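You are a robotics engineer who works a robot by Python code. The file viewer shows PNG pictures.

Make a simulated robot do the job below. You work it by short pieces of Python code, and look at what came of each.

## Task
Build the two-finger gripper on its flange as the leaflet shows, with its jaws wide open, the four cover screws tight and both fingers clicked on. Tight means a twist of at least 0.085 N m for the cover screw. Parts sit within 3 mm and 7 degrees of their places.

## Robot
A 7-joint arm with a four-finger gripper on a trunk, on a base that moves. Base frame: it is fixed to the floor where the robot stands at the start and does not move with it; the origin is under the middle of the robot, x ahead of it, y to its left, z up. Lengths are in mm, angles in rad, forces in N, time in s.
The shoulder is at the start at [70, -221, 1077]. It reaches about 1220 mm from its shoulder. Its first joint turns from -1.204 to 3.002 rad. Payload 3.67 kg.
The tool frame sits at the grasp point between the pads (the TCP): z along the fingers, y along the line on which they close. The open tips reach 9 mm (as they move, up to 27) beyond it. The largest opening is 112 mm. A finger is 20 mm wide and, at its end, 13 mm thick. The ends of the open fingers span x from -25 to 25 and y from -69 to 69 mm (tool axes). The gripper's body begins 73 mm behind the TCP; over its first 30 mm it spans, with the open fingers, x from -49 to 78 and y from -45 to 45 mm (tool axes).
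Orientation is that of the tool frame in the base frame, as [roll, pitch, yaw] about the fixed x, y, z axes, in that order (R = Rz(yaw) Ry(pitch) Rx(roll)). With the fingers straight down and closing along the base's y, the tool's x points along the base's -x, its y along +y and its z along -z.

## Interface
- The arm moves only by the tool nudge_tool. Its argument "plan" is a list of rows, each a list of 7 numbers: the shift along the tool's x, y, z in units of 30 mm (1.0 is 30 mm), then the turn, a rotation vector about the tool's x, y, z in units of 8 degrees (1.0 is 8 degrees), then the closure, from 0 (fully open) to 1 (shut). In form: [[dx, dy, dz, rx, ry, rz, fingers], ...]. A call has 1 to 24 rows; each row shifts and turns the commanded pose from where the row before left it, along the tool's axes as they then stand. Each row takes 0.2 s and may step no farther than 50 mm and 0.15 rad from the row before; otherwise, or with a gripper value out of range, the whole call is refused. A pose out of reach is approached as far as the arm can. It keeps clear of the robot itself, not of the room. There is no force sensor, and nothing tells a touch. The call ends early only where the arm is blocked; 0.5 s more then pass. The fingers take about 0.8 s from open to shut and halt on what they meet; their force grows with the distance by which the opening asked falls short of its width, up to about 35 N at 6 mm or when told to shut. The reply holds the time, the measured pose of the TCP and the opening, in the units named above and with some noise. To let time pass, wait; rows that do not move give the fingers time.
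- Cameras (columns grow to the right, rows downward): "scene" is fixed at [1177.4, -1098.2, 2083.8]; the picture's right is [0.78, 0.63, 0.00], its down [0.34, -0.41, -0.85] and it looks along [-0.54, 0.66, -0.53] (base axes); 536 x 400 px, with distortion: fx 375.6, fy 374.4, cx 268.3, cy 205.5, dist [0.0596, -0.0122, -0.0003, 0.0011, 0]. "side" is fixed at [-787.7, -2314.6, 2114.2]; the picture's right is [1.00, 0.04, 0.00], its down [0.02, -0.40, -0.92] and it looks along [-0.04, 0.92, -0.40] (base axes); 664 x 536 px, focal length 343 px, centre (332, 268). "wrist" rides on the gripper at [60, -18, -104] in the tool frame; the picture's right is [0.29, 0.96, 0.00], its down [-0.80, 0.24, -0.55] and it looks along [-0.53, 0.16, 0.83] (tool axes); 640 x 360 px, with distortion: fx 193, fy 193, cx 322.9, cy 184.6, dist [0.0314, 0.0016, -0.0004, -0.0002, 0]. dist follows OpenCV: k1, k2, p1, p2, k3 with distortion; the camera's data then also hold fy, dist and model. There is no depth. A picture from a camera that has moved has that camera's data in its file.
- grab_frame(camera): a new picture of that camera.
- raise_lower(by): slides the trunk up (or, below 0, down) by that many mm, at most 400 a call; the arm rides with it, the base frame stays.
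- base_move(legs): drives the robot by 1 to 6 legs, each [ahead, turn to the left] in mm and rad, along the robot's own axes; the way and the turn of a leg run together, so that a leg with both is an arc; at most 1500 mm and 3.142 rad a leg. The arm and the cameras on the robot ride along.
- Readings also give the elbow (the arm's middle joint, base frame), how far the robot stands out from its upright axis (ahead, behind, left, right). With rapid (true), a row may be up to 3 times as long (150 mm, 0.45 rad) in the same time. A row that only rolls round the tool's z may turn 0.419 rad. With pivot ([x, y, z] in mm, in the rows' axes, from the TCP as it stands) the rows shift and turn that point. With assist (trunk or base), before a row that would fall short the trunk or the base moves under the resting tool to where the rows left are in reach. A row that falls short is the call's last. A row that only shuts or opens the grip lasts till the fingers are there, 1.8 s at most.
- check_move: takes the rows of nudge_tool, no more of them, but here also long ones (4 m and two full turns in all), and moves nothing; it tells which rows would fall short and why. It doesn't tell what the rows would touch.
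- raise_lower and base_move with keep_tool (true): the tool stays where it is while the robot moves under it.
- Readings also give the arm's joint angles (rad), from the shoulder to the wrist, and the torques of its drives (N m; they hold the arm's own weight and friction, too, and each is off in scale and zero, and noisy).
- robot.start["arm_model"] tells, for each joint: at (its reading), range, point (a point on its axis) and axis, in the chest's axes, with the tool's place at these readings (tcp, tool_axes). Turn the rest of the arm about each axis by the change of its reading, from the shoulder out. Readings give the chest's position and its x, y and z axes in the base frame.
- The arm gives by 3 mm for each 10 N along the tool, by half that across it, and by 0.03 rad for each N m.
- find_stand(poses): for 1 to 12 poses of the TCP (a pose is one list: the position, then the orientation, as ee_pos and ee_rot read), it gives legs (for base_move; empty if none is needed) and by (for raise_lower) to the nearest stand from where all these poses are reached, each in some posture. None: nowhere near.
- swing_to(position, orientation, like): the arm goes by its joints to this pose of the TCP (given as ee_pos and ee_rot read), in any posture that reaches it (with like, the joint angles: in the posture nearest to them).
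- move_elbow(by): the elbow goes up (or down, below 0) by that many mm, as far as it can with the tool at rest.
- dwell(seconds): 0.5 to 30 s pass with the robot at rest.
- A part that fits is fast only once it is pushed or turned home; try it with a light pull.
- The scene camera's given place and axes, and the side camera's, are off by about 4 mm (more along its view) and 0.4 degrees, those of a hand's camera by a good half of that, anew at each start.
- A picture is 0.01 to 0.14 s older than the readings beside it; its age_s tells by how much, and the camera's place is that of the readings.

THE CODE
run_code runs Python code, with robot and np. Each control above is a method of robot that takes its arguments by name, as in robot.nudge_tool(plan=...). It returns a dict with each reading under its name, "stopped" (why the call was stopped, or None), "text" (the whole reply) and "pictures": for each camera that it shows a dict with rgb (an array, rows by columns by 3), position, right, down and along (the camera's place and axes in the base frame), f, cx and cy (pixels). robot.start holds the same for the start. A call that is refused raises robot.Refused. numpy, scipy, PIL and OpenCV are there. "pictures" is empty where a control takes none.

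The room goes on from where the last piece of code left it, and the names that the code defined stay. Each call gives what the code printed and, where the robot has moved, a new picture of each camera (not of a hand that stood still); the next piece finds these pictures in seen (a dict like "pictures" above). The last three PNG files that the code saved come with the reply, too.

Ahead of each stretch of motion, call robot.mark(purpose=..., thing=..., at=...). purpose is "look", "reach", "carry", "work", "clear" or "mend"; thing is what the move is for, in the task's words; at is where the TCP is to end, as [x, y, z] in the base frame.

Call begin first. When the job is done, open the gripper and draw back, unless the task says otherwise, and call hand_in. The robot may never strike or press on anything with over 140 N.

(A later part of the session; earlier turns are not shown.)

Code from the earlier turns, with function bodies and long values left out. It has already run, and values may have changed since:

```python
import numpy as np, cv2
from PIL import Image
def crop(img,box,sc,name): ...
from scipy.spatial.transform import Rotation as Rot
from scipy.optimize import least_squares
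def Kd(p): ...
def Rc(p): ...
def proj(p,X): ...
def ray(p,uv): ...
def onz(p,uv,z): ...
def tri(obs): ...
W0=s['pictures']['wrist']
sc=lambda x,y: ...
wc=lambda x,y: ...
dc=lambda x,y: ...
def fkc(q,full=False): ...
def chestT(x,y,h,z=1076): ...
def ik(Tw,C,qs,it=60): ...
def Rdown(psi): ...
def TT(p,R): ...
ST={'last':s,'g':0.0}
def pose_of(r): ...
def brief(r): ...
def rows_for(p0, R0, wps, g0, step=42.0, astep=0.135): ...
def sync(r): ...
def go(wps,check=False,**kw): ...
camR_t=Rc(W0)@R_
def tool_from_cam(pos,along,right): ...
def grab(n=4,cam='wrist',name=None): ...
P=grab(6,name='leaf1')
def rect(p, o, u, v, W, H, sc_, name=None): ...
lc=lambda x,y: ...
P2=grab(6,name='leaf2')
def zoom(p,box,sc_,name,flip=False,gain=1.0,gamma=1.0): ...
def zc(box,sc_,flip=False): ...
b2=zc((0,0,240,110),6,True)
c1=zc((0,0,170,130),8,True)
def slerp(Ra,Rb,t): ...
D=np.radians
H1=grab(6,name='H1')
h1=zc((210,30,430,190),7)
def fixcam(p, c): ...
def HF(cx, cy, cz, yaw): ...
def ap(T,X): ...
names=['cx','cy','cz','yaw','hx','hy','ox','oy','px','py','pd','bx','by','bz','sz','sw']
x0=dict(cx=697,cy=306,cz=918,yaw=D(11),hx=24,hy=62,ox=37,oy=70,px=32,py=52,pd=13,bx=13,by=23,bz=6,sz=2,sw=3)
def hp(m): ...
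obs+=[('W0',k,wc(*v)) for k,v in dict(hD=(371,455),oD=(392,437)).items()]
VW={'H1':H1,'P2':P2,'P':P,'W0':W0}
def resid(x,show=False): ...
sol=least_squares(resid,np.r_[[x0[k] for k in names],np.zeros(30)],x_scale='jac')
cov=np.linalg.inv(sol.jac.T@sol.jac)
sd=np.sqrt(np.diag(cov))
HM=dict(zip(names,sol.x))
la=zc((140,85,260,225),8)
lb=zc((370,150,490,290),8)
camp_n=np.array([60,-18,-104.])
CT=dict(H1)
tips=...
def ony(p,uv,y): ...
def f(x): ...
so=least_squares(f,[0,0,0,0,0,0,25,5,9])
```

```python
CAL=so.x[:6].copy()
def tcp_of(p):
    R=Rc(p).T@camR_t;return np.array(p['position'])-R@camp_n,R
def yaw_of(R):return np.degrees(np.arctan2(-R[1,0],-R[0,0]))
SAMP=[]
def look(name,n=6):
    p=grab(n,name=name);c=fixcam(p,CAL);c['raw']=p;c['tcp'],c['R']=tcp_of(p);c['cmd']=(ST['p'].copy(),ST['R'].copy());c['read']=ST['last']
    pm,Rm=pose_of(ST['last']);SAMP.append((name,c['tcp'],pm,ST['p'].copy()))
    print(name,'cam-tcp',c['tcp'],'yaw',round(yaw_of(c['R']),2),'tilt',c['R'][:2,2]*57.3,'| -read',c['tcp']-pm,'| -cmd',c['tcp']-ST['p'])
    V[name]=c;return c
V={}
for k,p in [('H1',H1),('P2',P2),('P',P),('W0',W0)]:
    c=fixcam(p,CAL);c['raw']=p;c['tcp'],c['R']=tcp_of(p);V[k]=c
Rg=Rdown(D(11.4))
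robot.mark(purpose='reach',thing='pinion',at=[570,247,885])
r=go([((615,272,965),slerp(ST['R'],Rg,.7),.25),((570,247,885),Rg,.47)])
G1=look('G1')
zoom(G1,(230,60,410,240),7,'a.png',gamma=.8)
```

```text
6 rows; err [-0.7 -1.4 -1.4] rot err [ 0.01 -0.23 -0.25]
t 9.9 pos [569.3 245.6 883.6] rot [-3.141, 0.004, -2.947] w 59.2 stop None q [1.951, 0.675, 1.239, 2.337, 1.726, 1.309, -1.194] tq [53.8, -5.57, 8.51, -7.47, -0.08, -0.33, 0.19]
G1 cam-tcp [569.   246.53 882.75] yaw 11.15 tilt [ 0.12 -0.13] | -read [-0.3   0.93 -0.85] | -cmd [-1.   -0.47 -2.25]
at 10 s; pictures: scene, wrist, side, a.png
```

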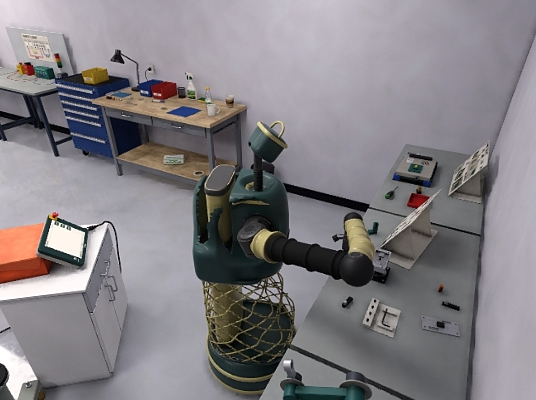

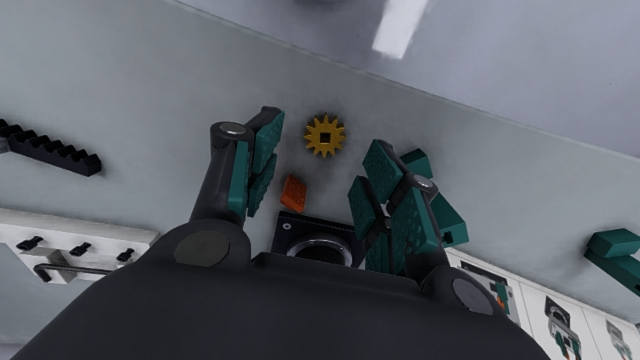

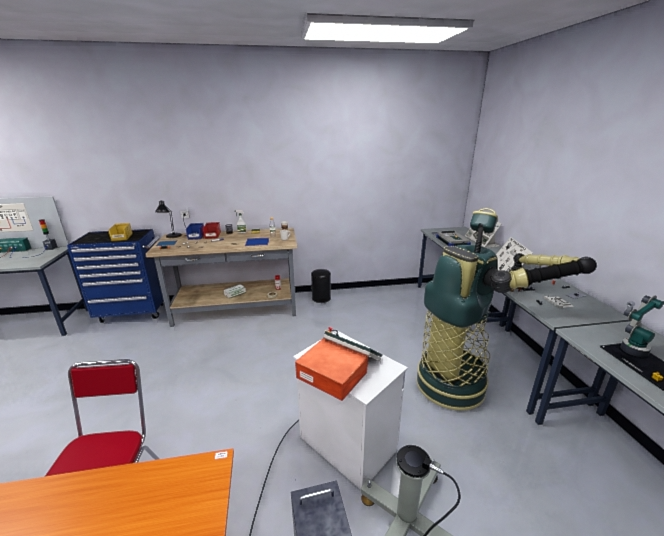

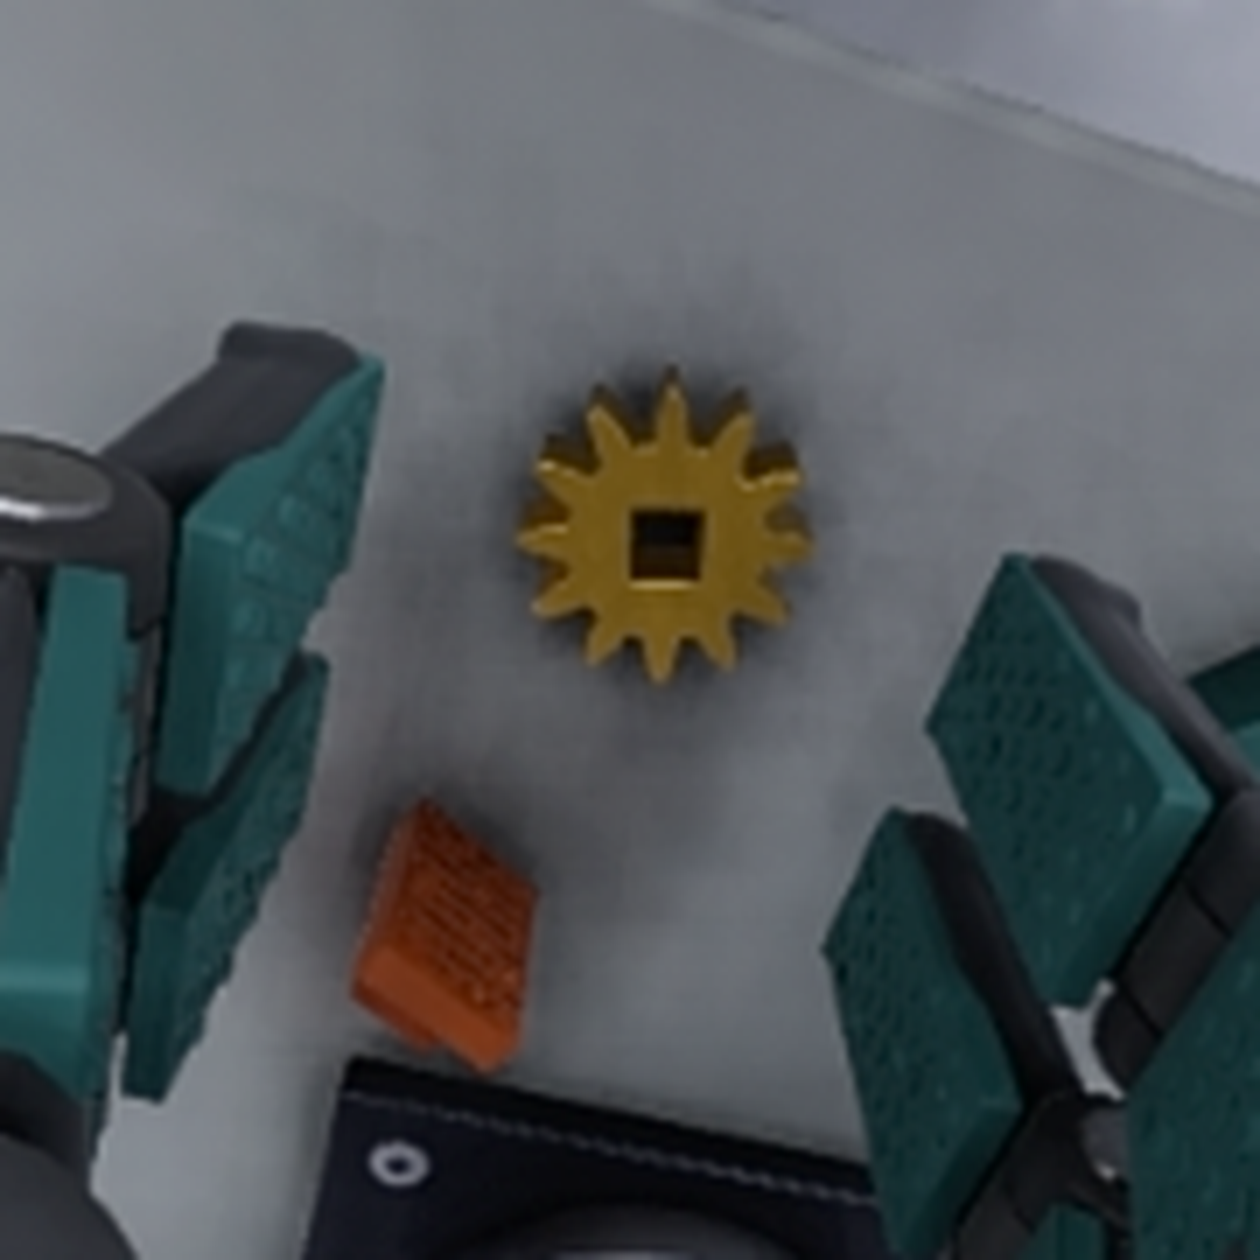

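```python
g1=zc((230,60,410,240),7);CTc=fixcam(CT,CAL)
def tipfit(pts):
    def f(x):
        return np.concatenate([proj(CTc,[{1:24.86,2:4.93,3:-4.93,4:-24.86}[k],sg*x[0]/2+x[2],x[1]])[0]-uv for uv,(k,sg) in pts])
    so=least_squares(f,[50,20,0]);return so.x,so.fun
print(tipfit([(g1(386,358),(1,-1)),(g1(349,570),(2,-1)),(g1(329,658),(3,-1)),(g1(1006,552),(1,1)),(g1(924,724),(2,1)),(g1(890,808),(3,1)),(g1(820,949),(4,1))]))
hb=zc((150,0,500,100),4)
print('base screw',tri([(V['H1'],h1(422,266)),(G1,g1(399,1164)),(V['P'],c1(1043,775))]))
print('base bottom corner',tri([(V['H1'],h1(340,171)),(G1,g1(352,1057)),(V['P'],c1(1203,885))]))
print('gear',tri([(G1,g1(666,549)),(V['W0'],wc(209,156))]))
zoom(G1,(298,108,352,162),20,'a.png')
zoom(V['W0'],(248,177,276,205),30,'b.png')
```

```text
(array([59.72, 24.68, -0.05]), array([-0.14,  0.15, -0.19, -0.25,  0.33,  0.16,  0.18, -0.53,  0.  ,  0.54, -0.35, -0.21,  0.22,  0.05]))
base screw (array([671.53, 257.4 , 829.82]), [array([0.6, 0.7]), array([-0.1, -0.2]), array([-0.8, -0.2])])
base bottom corner (array([662.49, 243.63, 820.76]), [array([1.3, 0.8]), array([-0.7, -0.3]), array([-1.1, -0.2])])
gear (array([563.82, 247.47, 826.55]), [array([-0.3, -0.6]), array([0.1, 0.2])])
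at 10 s; pictures: a.png, b.png
```

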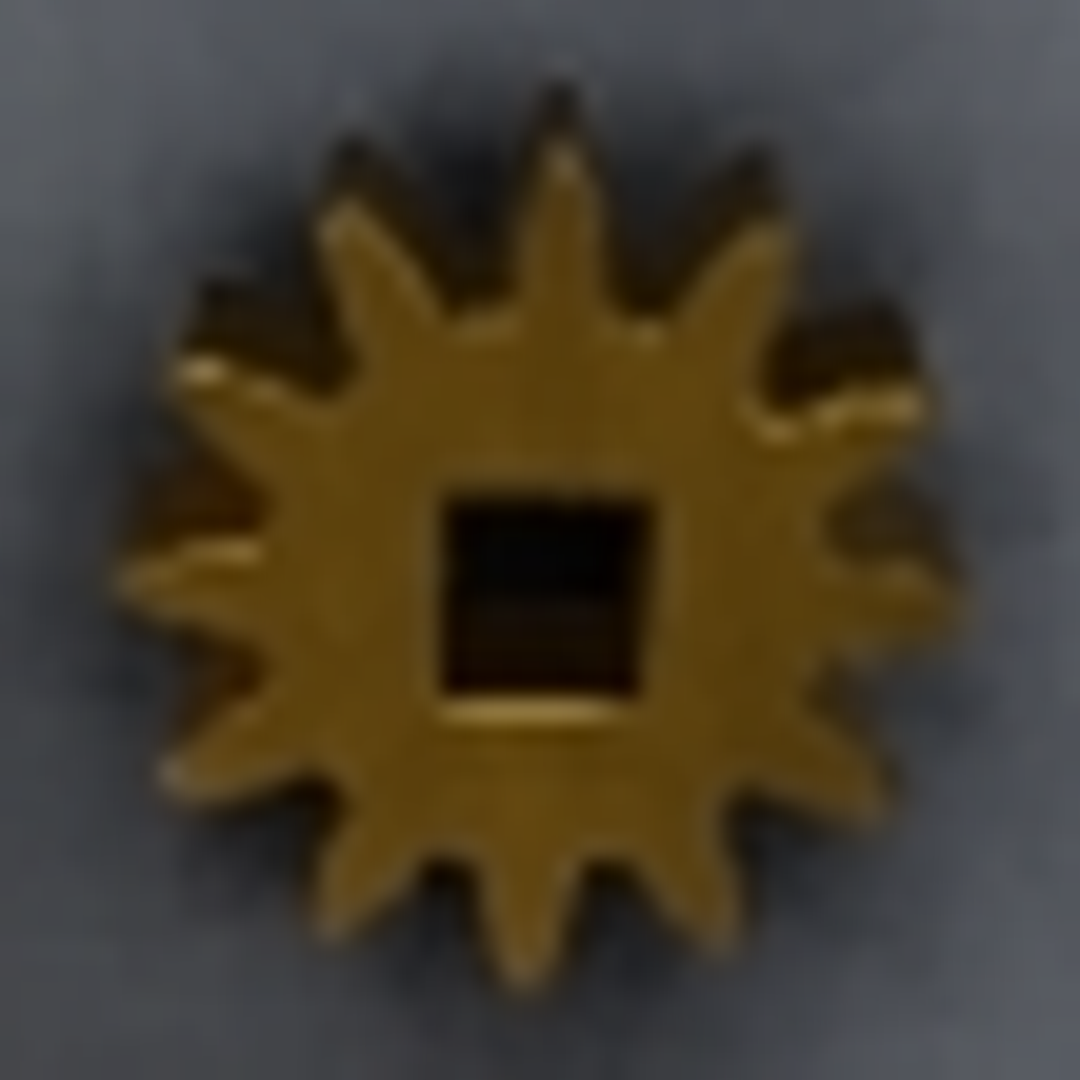

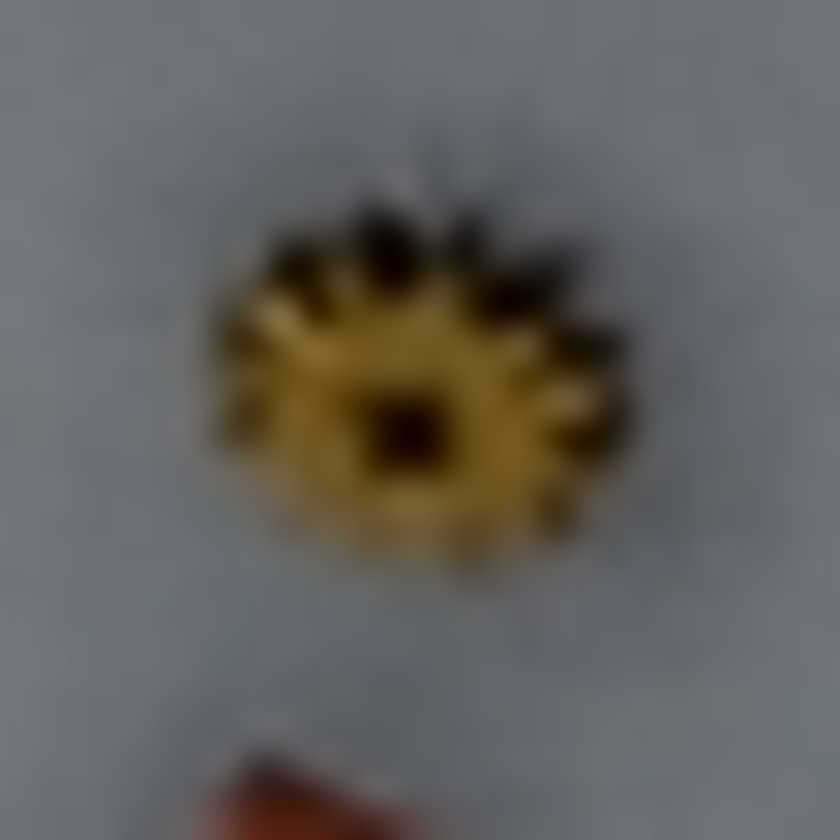

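```python
ga=zc((298,108,352,162),20);gb=zc((248,177,276,205),30)
tp=[(568,135),(785,218),(930,398),(968,608),(888,815),(730,958),(522,995),(325,942),(160,785),(115,582),(172,365),(333,200)]
bt={0:(562,78),1:(768,140),11:(345,130)}
def f(x):
    cx,cy,cz,r,a,th=x;out=[]
    for i,uv in enumerate(tp):
        an=a+np.pi-i*np.pi/6
        out+=list((proj(G1,[cx+r*np.cos(an),cy+r*np.sin(an),cz])[0]-ga(*uv))/.3)
        if i in bt:out+=list((proj(G1,[cx+r*np.cos(an),cy+r*np.sin(an),cz-th])[0]-ga(*bt[i]))/.4)
    out+=list((proj(V['W0'],[cx,cy,cz])[0]-gb(408,437))/.5)
    return np.array(out)
so=least_squares(f,[564,247,830,17,D(28),10]);print(so.x,np.degrees(so.x[4]),so.fun*.3)
print(onz(G1,[ga(440,495),ga(660,498),ga(642,712),ga(437,707)],so.x[2]))
# shaft size
print(ap(np.linalg.inv(HF(HM['cx'],HM['cy'],HM['cz'],HM['yaw'])),onz(fixcam(H1,sol.x[16:22]+sol.x[22:28]),[h1(693,634),h1(760,634)],HM['cz']-12.7)))
print(ap(np.linalg.inv(HF(HM['cx'],HM['cy'],HM['cz'],HM['yaw'])),onz(fixcam(H1,sol.x[16:22]+sol.x[22:28]),[h1(700,675),h1(750,675),h1(695,725),h1(758,725)],HM['cz']-1)))
zoom(H1,(300,112,328,140),30,'a.png',gamma=.5)
zoom(P2,(92,8,124,40),30,'b.png',True,gamma=.5)
```

```text
[563.01 247.21 828.97  17.76   0.45  11.42] 25.514936482277527 [-0.26  0.66 -0.09 -0.11  0.17  0.17  0.14  0.19  0.39 -0.11  0.24  0.3   0.29 -0.03 -0.02 -0.44  0.03 -0.18 -0.26 -0.42  0.4   0.05 -0.36 -0.13 -0.4  -0.06
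 -0.12  0.1  -0.15 -0.13  0.07  0.1 ]
[[561.18 241.58 828.97]
 [557.13 249.5  828.97]
 [565.4  253.26 828.97]
 [569.21 245.59 828.97]]
[[ -4.02  -4.3  -12.7 ]
 [ -3.98   3.9  -12.7 ]]
[[-2.6  -2.85 -1.  ]
 [-2.57  2.95 -1.  ]
 [ 3.28 -3.71 -1.  ]
 [ 3.32  3.75 -1.  ]]
at 10 s; pictures: a.png, b.png
```

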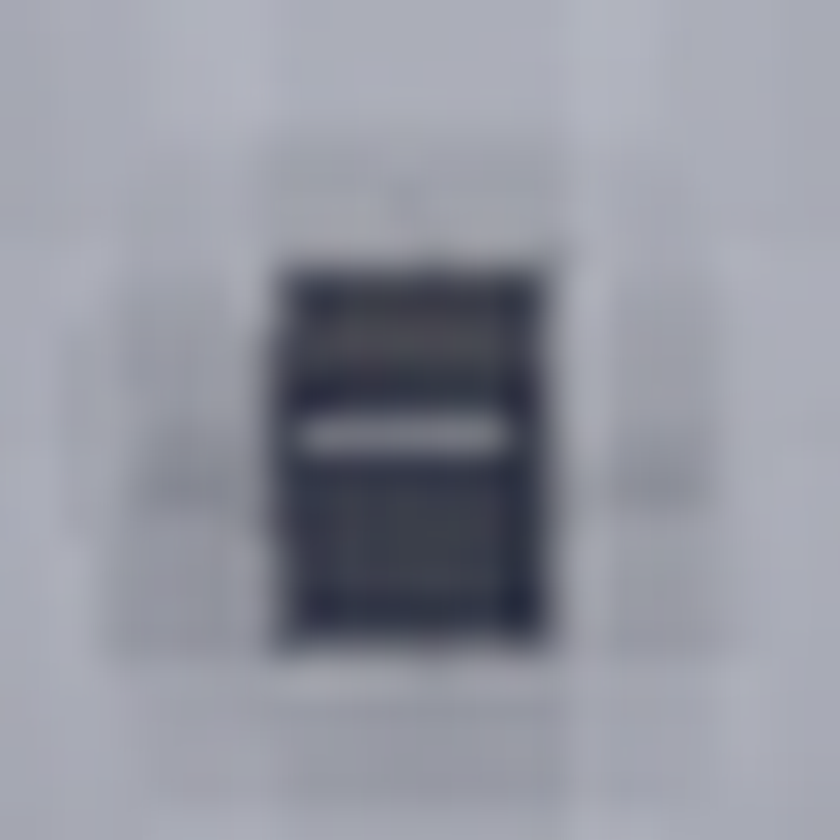

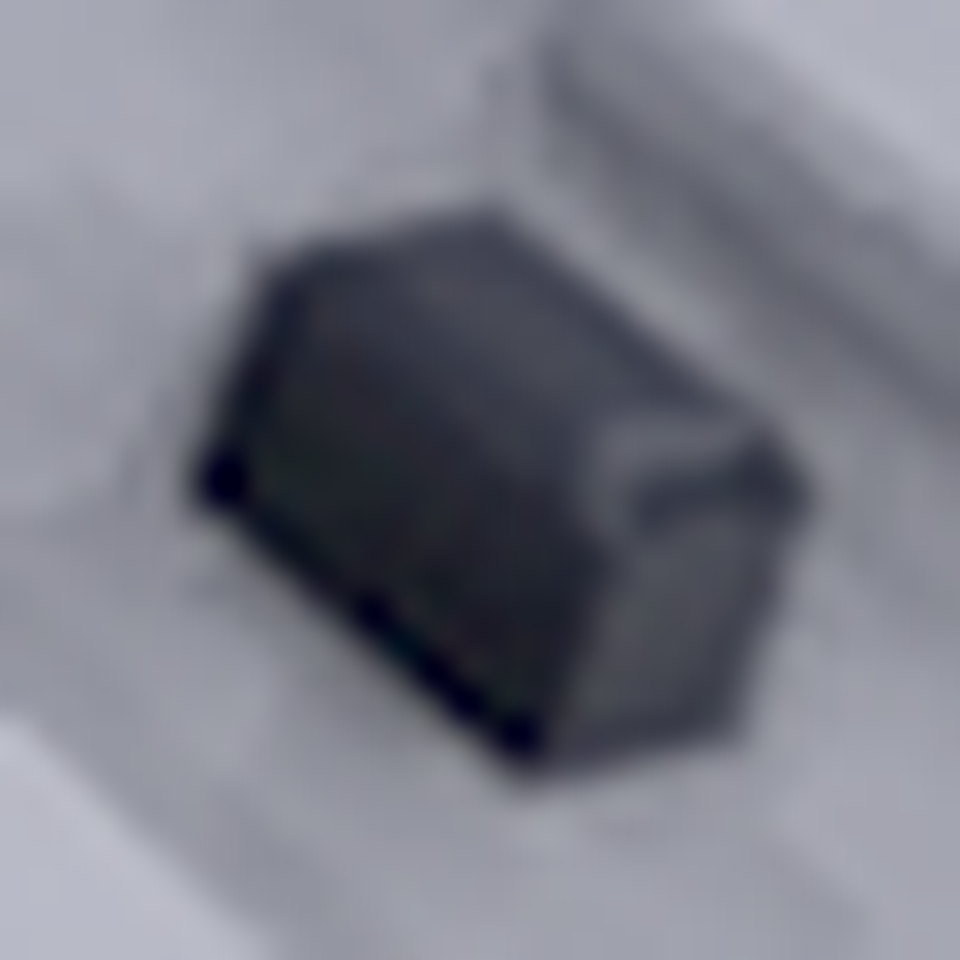

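```python
def tipz(w):return 26.7-(55-np.sqrt(55**2-(w/2-15.2)**2))
def gw(w):return float(np.clip(1-w/111.8,0,1))
def setoff(v):
    # offset between what the picture says and what was commanded
    ST['dp']=v['cmd'][0]-v['tcp'];ST['dR']=v['cmd'][1]@v['R'].T
def C(p,R,g=None,step=None):
    w=(np.array(p,float)+ST['dp'],None if R is None else ST['dR']@R,g)
    return w+(step,) if step else w
setoff(G1)
GE=so.x.copy()
robot.mark(purpose='reach',thing='pinion',at=[563,247,852])
r=go([C((563,247.2,862),Rdown(D(25.5)),gw(52)),C((563,247.2,852),Rdown(D(25.5)),gw(48))])
G2=look('G2')
zoom(G2,(270,105,380,215),10,'a.png',gamma=.7)
```

```text
3 rows; err [-0.3   0.33 -0.45] rot err [0.03 0.02 0.07]
t 10.9 pos [563.7 248.  853.8] rot [3.138, -0.001, -2.691] w 47.6 stop None q [1.908, 0.66, 1.215, 2.344, 1.663, 1.281, -1.419] tq [54.68, -5.48, 8.18, -5.7, 0.03, -0.32, 0.2]
G2 cam-tcp [562.28 247.95 852.69] yaw 25.75 tilt [-0.3   0.04] | -read [-1.42 -0.05 -1.11] | -cmd [-1.72  0.27 -1.56]
at 11 s; pictures: scene, wrist, side, a.png
```

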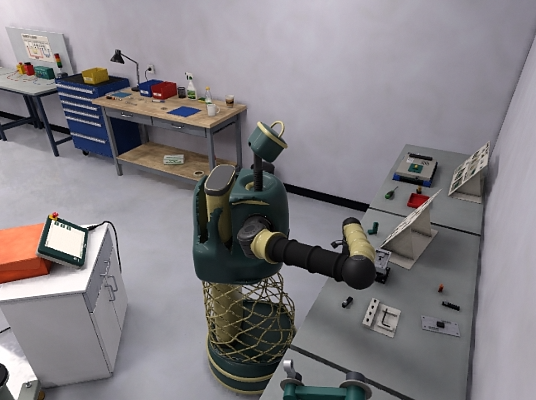

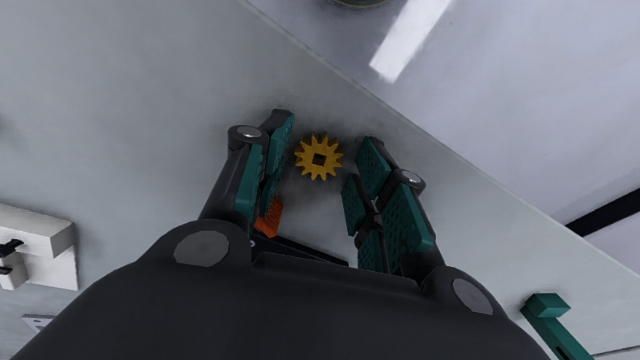

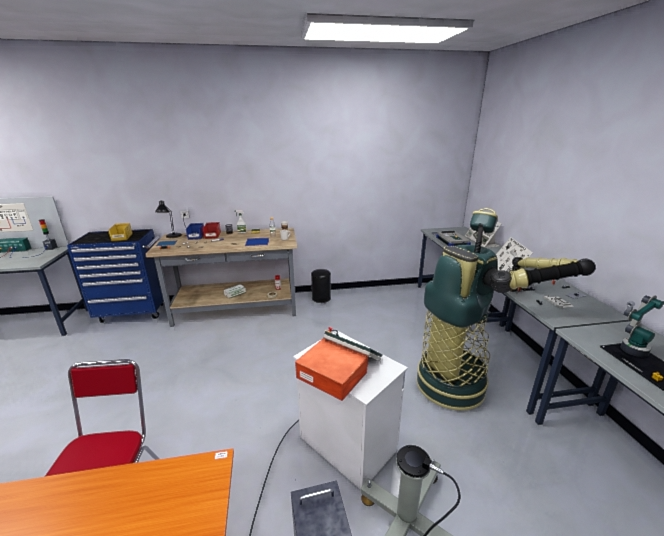

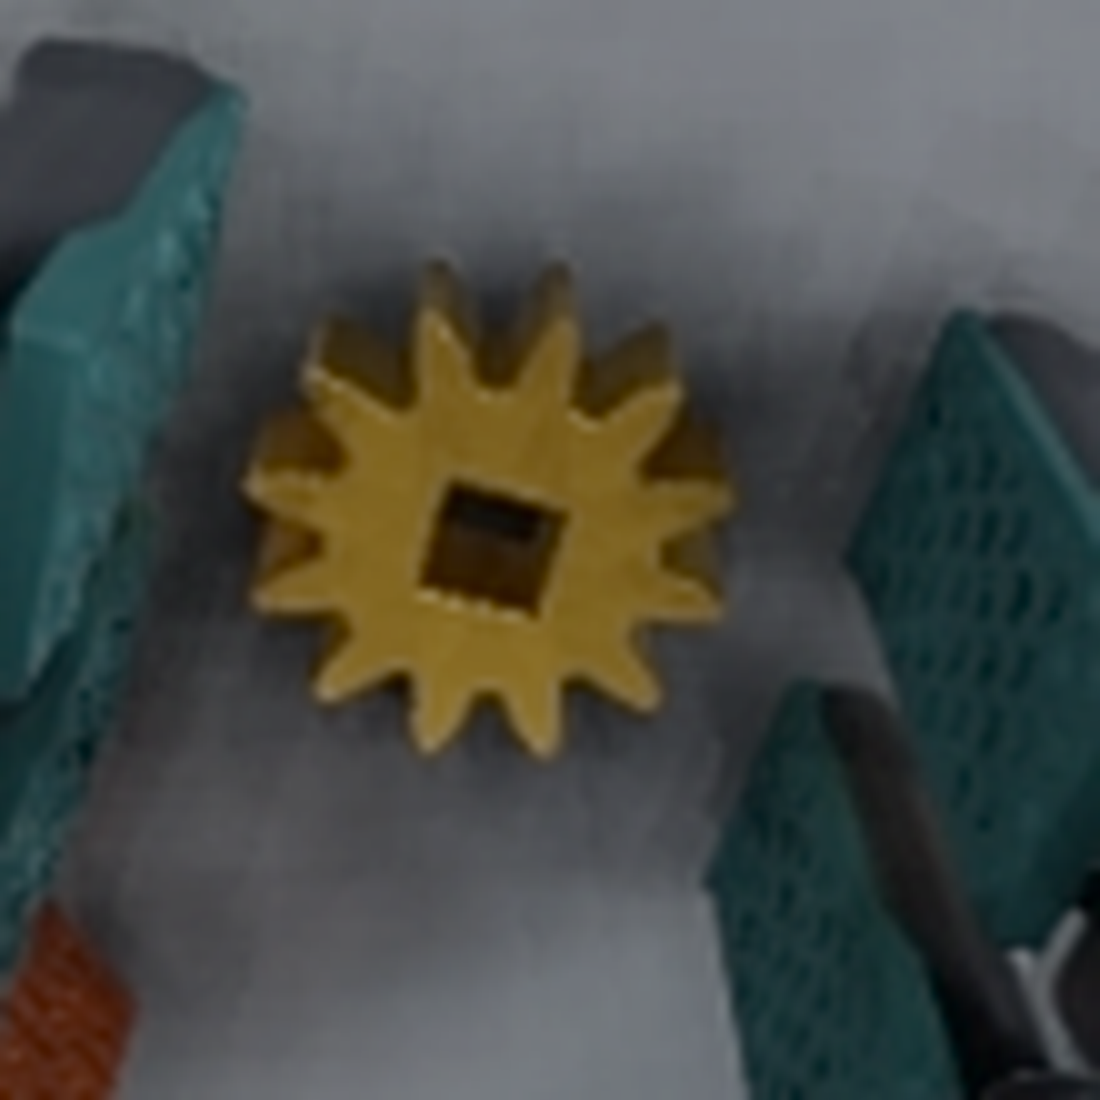

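```python
g2=zc((270,105,380,215),10)
tp2=[(568,315),(680,381),(738,497),(725,613),(657,710),(548,758),(425,754),(315,700),(252,604),(243,484),(305,370),(430,304)]
bt2={0:(563,258),1:(665,322),11:(433,258),10:(325,318)}
print(tipfit([(g2(248,90),(1,-1)),(g2(955,308),(1,1)),(g2(842,558),(2,1)),(g2(790,680),(3,1)),(g2(703,880),(4,1))]),tipz(47.6))
def gearres(v,z_,tp,bt,g):
    cx,cy,cz,r,a,th=g;out=[]
    for i,uv in enumerate(tp):
        an=a+np.pi-i*np.pi/6
        out+=list((proj(v,[cx+r*np.cos(an),cy+r*np.sin(an),cz])[0]-z_(*uv))/.3)
        if i in bt:out+=list((proj(v,[cx+r*np.cos(an),cy+r*np.sin(an),cz-th])[0]-z_(*bt[i]))/.4)
    return out
def shift(v,d):
    q=dict(v);q['position']=v['position']+d[:3]
    if len(d)>3:
        R=Rot.from_rotvec(d[3:6]).as_matrix();M=Rc(v)@R.T;q['right'],q['down'],q['along']=M
    return q
def f(x):
    return np.r_[gearres(shift(G1,x[6:12]),ga,tp,bt,x[:6]),gearres(G2,g2,tp2,bt2,x[:6]),(proj(V['W0'],x[:3])[0]-gb(408,437))/.7,x[6:9]/.5,x[9:12]/.003]
so=least_squares(f,np.r_[GE,np.zeros(6)],x_scale='jac');print(so.x,np.degrees(so.x[4]),np.sqrt(np.diag(np.linalg.inv(so.jac.T@so.jac))))
print('in tool',G2['R'].T@(so.x[:3]-G2['tcp']))
```

```text
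(array([47.75, 25.57, -0.01]), array([ 0.03, -0.09, -0.11, -0.41, -0.06,  0.49,  0.22, -0.34,  0.  ,  0.25])) 26.02347558836787
[562.39 246.91 830.27  17.63   0.45  11.24  -0.02  -0.03   0.09  -0.     0.     0.  ] 25.562192626958854 [0.85 0.72 2.27 0.31 0.   0.45 0.35 0.37 0.45 0.   0.   0.  ]
in tool [ 0.26 -1.05 22.41]
at 11 s; pictures: none, as the robot has not moved
```

```python
GE=so.x[:6].copy();setoff(G2)
pg=np.array([GE[0],GE[1],852.2]);Rg=Rdown(GE[4])
r=go([C(pg,Rg,gw(38)),C(pg,Rg,gw(30)),C(pg,Rg,gw(24)),C(pg,Rg,gw(24))])
G3=look('G3')
zoom(G3,(270,105,380,215),10,'a.png',gamma=.7)
```

```text
4 rows; err [-0.91 -0.13 -0.16] rot err [-0.04  0.14  0.14]
t 12.1 pos [563.2 246.5 853.6] rot [3.141, 0.001, -2.693] w 31.1 stop None q [1.909, 0.661, 1.213, 2.346, 1.663, 1.283, -1.417] tq [54.56, -6.44, 7.27, -5.18, -0.02, -0.34, 0.27]
G3 cam-tcp [562.56 245.74 852.57] yaw 25.66 tilt [-0.12 -0.04] | -read [-0.64 -0.76 -1.03] | -cmd [-1.54 -0.89 -1.19]
at 12 s; pictures: scene, wrist, side, a.png
```

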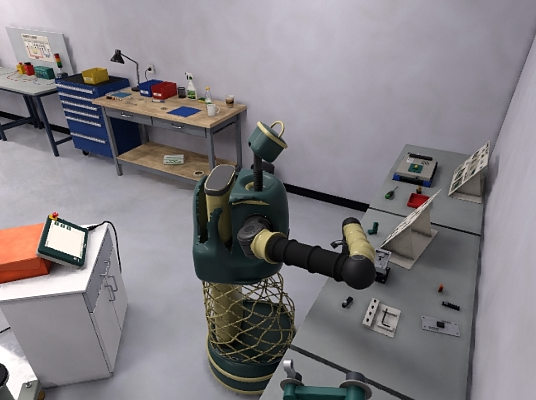

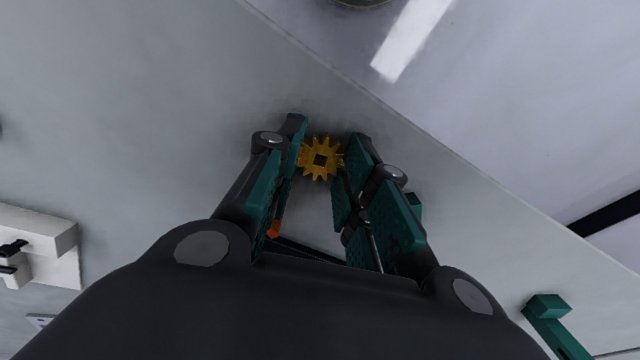

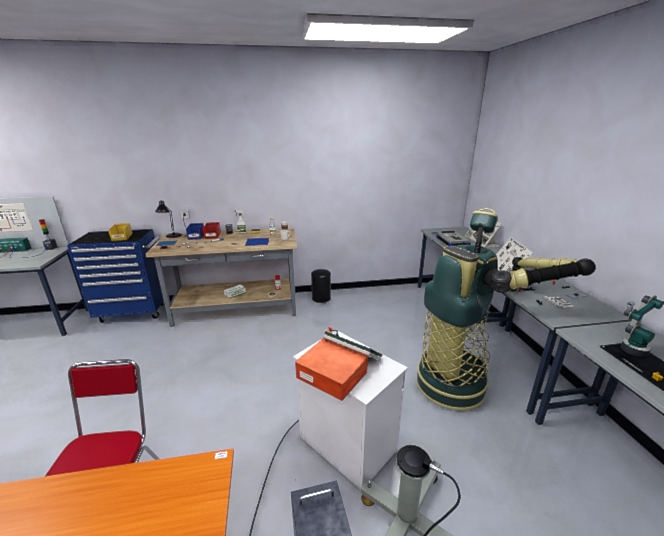

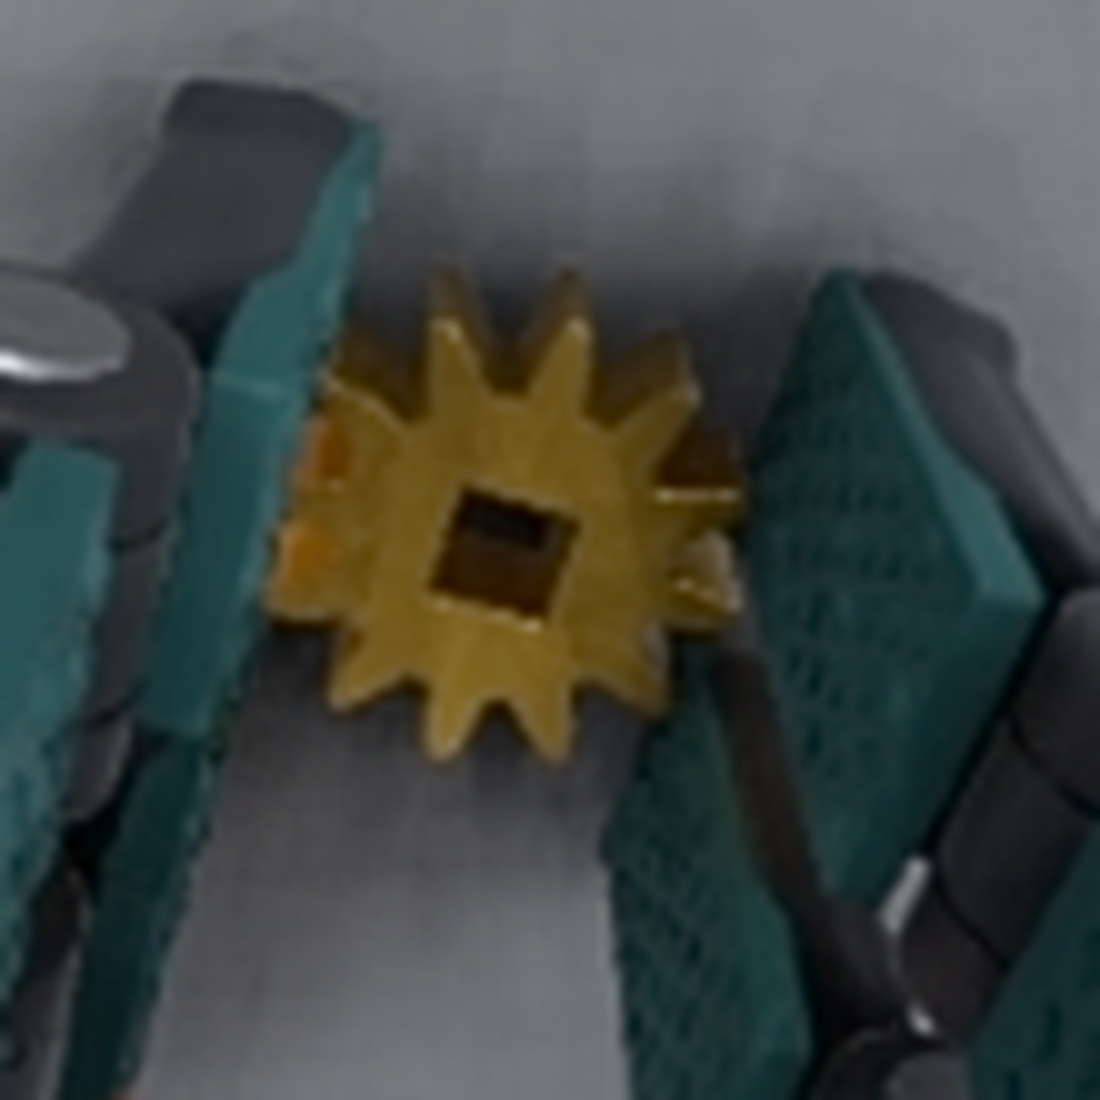

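```python
obs=[o for o in obs if not(o[1]=='st' and o[0]!='H1')]
def resid2(x):
    y=x.copy();y[16:22]=CAL;r=resid(y);return np.r_[r,x[16:22]-CAL]
sol=least_squares(resid2,sol.x,x_scale='jac');HM=dict(zip(names,map(float,sol.x)));print({k:round(v,2) for k,v in HM.items()},np.degrees(HM['yaw']));print(sol.x[22:].reshape(-1,6)*[1,1,1,57,57,57])
TH=HF(HM['cx'],HM['cy'],HM['cz'],HM['yaw'])
robot.mark(purpose='carry',thing='pinion',at=[HM['cx'],HM['cy'],HM['cz']+21])
Rp=Rdown(HM['yaw']);zc_=HM['cz']
r=go([C((566,249,885),Rg),C((590,260,945),slerp(Rg,Rp,.4)),C((640,282,zc_+54),slerp(Rg,Rp,.8)),C((HM['cx'],HM['cy'],zc_+45),Rp,None,32)])
G4=look('G4')
zoom(G4,(200,60,440,240),6,'a.png',gamma=.8)
```

```text
{'cx': 699.38, 'cy': 311.8, 'cz': 917.04, 'yaw': 0.2, 'hx': 23.5, 'hy': 60.59, 'ox': 36.34, 'oy': 69.22, 'px': 31.05, 'py': 51.77, 'pd': 12.75, 'bx': 11.06, 'by': 22.95, 'bz': 6.53, 'sz': 0.31, 'sw': 3.0} 11.410949615987388
[[-0.02  0.18  0.76  0.    0.04 -0.04]
 [ 0.36 -0.04 -0.78 -0.    0.08 -0.11]
 [-0.3   0.07 -0.07 -0.01  0.    0.05]
 [-0.2   0.3  -0.12  0.16  0.1  -0.01]]
8 rows; err [-0.59  0.18 -0.4 ] rot err [ 0.17 -0.06  0.14]
t 14.2 pos [700.5 311.7 963.2] rot [3.138, 0.005, -2.94] w 31.1 stop None q [2.0, 0.656, 1.281, 1.998, 1.868, 1.415, -1.524] tq [60.81, -6.13, 9.59, -10.4, -0.08, -0.25, 0.28]
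G4 cam-tcp [699.39 310.86 963.51] yaw 11.53 tilt [0.22 0.18] | -read [-1.11 -0.84  0.31] | -cmd [-1.71 -0.66 -0.09]
at 14 s; pictures: scene, wrist, side, a.png
```

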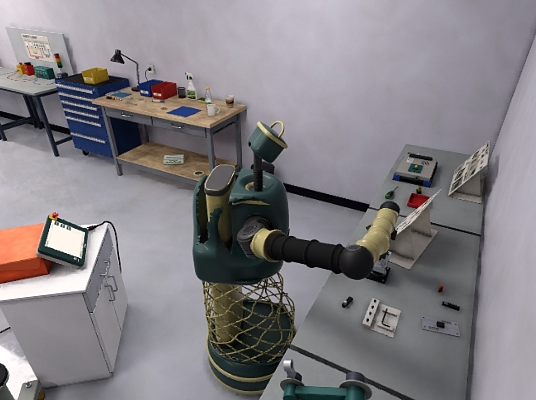

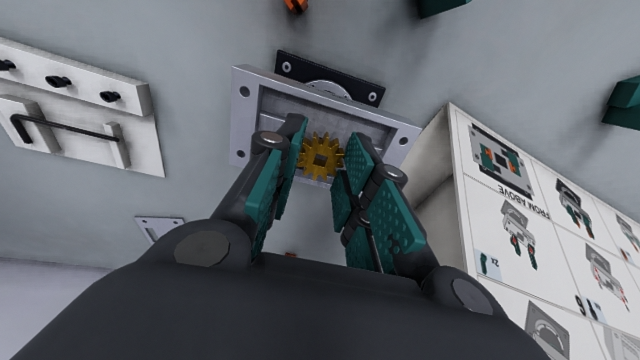

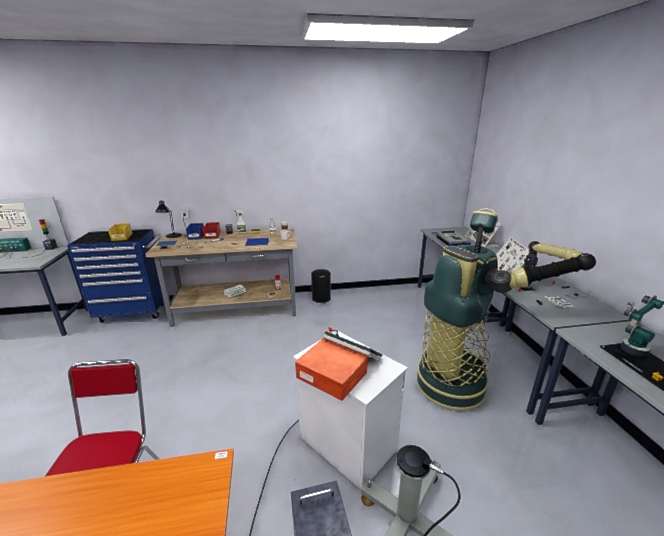

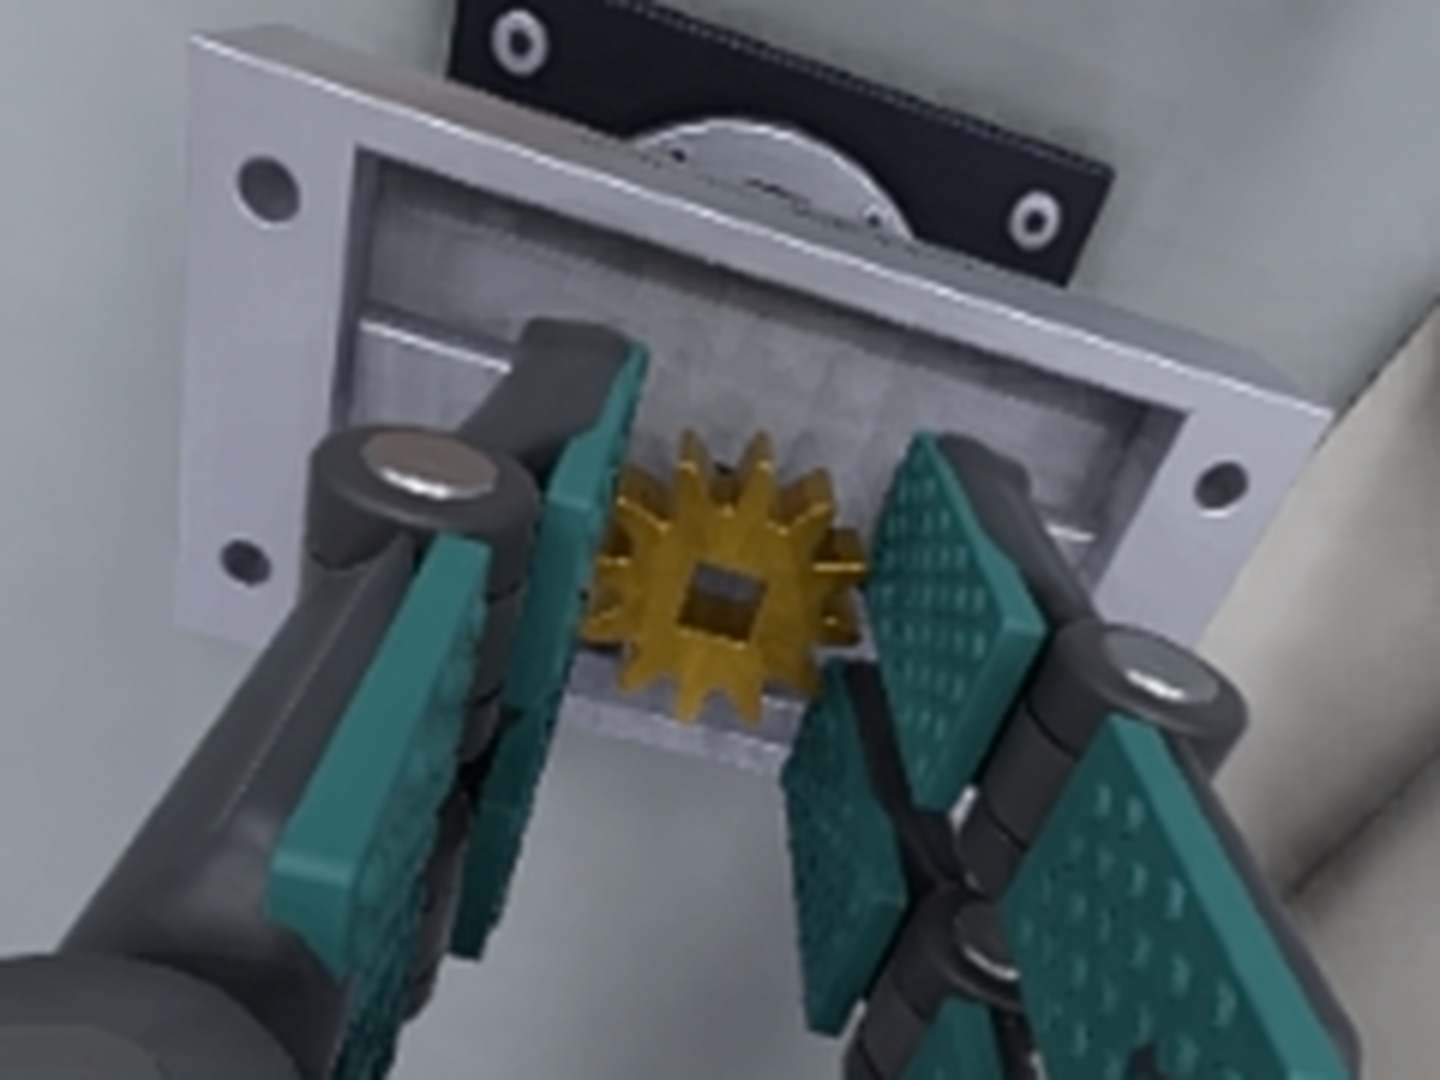

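```python
from scipy.ndimage import map_coordinates, gaussian_filter
def seg(a,b,n=10,t0=.08,t1=.92):
    a=np.array(a,float);b=np.array(b,float);t=np.linspace(t0,t1,n)[:,None];return a+(b-a)*t,np.tile((b-a)/np.linalg.norm(b-a),(n,1))
def circ(c,r,n=20,a0=0,a1=360):
    a=np.radians(np.linspace(a0,a1,n,endpoint=(a1-a0<360)));return np.array(c,float)+r*np.c_[np.cos(a),np.sin(a),0*a],np.c_[-np.sin(a),np.cos(a),0*a]
def chan(v,mode='gray'):
    im=v['rgb'].astype(float)
    return {'gray':im.mean(2),'rb':im[...,0]-im[...,2],'gr':im[...,1]-im[...,0]}[mode]
def edges(v,X,Tn,pol=0,rng=2.5,mode='gray',thr=2.):
    # pol>0: brighter to the right of the tangent seen from above (outside of a ccw circle)
    im=chan(v,mode);uv=proj(v,X);t=proj(v,X+Tn*.1)-uv;t/=np.linalg.norm(t,axis=1,keepdims=True);n=np.c_[-t[:,1],t[:,0]]
    s_=np.arange(-rng-1,rng+1.01,.1);out=[];st=[]
    for i in range(len(uv)):
        pr=0
        for o in(-.6,0,.6):
            q=uv[i]+t[i]*o+s_[:,None]*n[i];pr=pr+map_coordinates(im,[q[:,1],q[:,0]],order=3,prefilter=False,mode='nearest')/3
        g=np.gradient(pr,.1);g=np.abs(g) if pol==0 else g*pol
        g=g[10:-10];k=np.argmax(g);ok=0<k<len(g)-1 and g[k]>thr and 1<uv[i,0]<638 and 1<uv[i,1]<358
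        d=s_[10+k]
        if ok:d+=.1*.5*(g[k-1]-g[k+1])/(g[k-1]-2*g[k]+g[k+1]-1e-9)
        out.append(uv[i]+d*n[i]);st.append(g[k] if ok else 0)
    return np.array(out),n,np.array(st)
def efit(model,x0,prior,iters=3,rngs=(3,1.8,1.3),sig=.3,verbose=True):
    # model(x) -> list of (view, X, T, pol, mode, base view for the pixels)
    x=np.array(x0,float)
    for it in range(iters):
        M=[edges(v,X,T,pol,rngs[min(it,len(rngs)-1)],mode) for v,X,T,pol,mode in model(x)]
        def f(x):
            r=[(((proj(v,X)-m[0])*m[1]).sum(1)*(m[2]>0))/sig for (v,X,T,pol,mode),m in zip(model(x),M)]
            r=np.concatenate(r);r=np.sign(r)*np.sqrt(2*np.log1p(r*r/2))
            return np.r_[r,prior(x)]
        so=least_squares(f,x,x_scale='jac');x=so.x
    if verbose:
        print('per feature mean px',[ (round(float((((proj(v,X)-m[0])*m[1]).sum(1)[m[2]>0]).mean()),2) if (m[2]>0).any() else None,int((m[2]>0).sum())) for (v,X,T,pol,mode),m in zip(model(x),M)])
    return x,np.sqrt(np.diag(np.linalg.pinv(so.jac.T@so.jac))),M
def overlay(v,curves,box,sc_,name,gamma=.8,pts=None,flip=False):
    im=np.array(zoom(v,box,sc_,None,gamma=gamma)).copy()
    tz=lambda uv:((np.array(uv)-box[:2]+.5)*sc_)
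    for X in curves:
        for u in tz(proj(v,X)):cv2.circle(im,(int(u[0]*16),int(u[1]*16)),24,(255,0,0),-1,cv2.LINE_AA,4)
    if pts is not None:
        for u in tz(pts):cv2.circle(im,(int(u[0]*16),int(u[1]*16)),24,(0,255,0),-1,cv2.LINE_AA,4)
    Image.fromarray(im).save(name)
def tf(T,c):return ap(T,c[0]),c[1]@T[:3,:3].T
SG={'A':(1,1),'B':(1,-1),'C':(-1,-1),'D':(-1,1)}
def hfeat(m,keys):
    out=[]
    for k in keys:
        if k[0]=='h':sx,sy=SG[k[1]];out.append((circ((sx*m['hx'],sy*m['hy'],0),m['hr']),1))
        elif k[0]=='s':sx,sy=SG[k[1]];out.append((circ((sx*m['sx'],sy*m['sx'],-m['sd']),m['sr'],16),-1))
        elif k[0]=='p':
            a=SG[k[1]];b=SG[k[2]];t=k[3:].split(',') if len(k)>3 else(.05,.95)
            out.append((seg((a[0]*m['px'],a[1]*m['py'],0),(b[0]*m['px'],b[1]*m['py'],0),10,float(t[0]),float(t[1])),1))
    return out
HM.update(hr=3.3,sx=47,sd=88,sr=4.6)
V['G4']=G4
hk=['cx','cy','cz','yaw','hx','hy','hr','px','py','sx','sd','sr']
FE={'H1':['hA','hB','hC','hD','pAD','pDC','pCB','pBA','sC','sD'],'G4':['hB','hC','hD','pAD.6,.95','pDC','pCB.05,.45','sC','sD'],'P2':['hA','hB','hC','pAB0,.01'][:3],'P':['hA','hC','hD','sC','sD'],'G1':['sC']}
FE['H1'][4:8]=['pAD','pDC','pCB','pBA']
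def model(x):
    m=dict(zip(hk,x));T=HF(*x[:4]);out=[]
    for i,(k,fs) in enumerate(FE.items()):
        v=shift(V[k],x[12+6*i:18+6*i])
        out+=[(v,*tf(T,c),pol,'gray') for c,pol in hfeat(m,fs)]
    return out
xx=np.r_[[HM[k] for k in hk],np.zeros(6*len(FE))]
pri=lambda x:(x[12:].reshape(-1,6)/[.7,.7,.7,.003,.003,.003]).ravel()
xx,sd,M=efit(model,xx,pri,iters=4,rngs=(3.5,2.5,1.5,1.3))
print(dict(zip(hk,xx[:12].round(2))),np.degrees(xx[3]),sd[:12]);print(xx[12:].reshape(-1,6)*[1,1,1,57,57,57])
mm=model(xx);n0=len(FE['H1']);n1=n0+len(FE['G4'])
overlay(mm[n0][0],[a[1] for a in mm[n0:n1]],(220,50,430,190),7,'a.png')
```

```text
per feature mean px [(0.07, 20), (0.06, 20), (-0.08, 20), (-0.11, 20), (-0.08, 10), (-0.04, 10), (0.05, 10), (0.01, 10), (-0.15, 7), (-0.27, 5), (0.05, 20), (-0.14, 20), (-0.03, 20), (0.01, 10), (0.02, 10), (0.01, 10), (0.04, 6), (-0.08, 6), (0.21, 20), (0.08, 20), (0.03, 9), (0.09, 20), (0.01, 18), (0.18, 20), (-0.44, 7), (0.14, 7), (-0.74, 6)]
{'cx': np.float64(699.6), 'cy': np.float64(311.22), 'cz': np.float64(916.96), 'yaw': np.float64(0.2), 'hx': np.float64(23.93), 'hy': np.float64(60.78), 'hr': np.float64(3.21), 'px': np.float64(31.46), 'py': np.float64(51.99), 'sx': np.float64(44.48), 'sd': np.float64(87.41), 'sr': np.float64(5.88)} 11.501374755839926 [0.51 0.47 0.53 0.   0.07 0.16 0.02 0.1  0.14 0.15 0.3  0.08]
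[[ 0.61 -0.52 -0.43  0.01 -0.09 -0.02]
 [-0.36 -0.02 -0.14 -0.04  0.01  0.  ]
 [-0.41 -0.18 -0.04 -0.05 -0.02 -0.01]
 [-0.08  0.22  0.35 -0.11 -0.   -0.07]
 [ 0.25  0.5   0.26  0.09 -0.07  0.07]]
at 14 s; pictures: a.png
```

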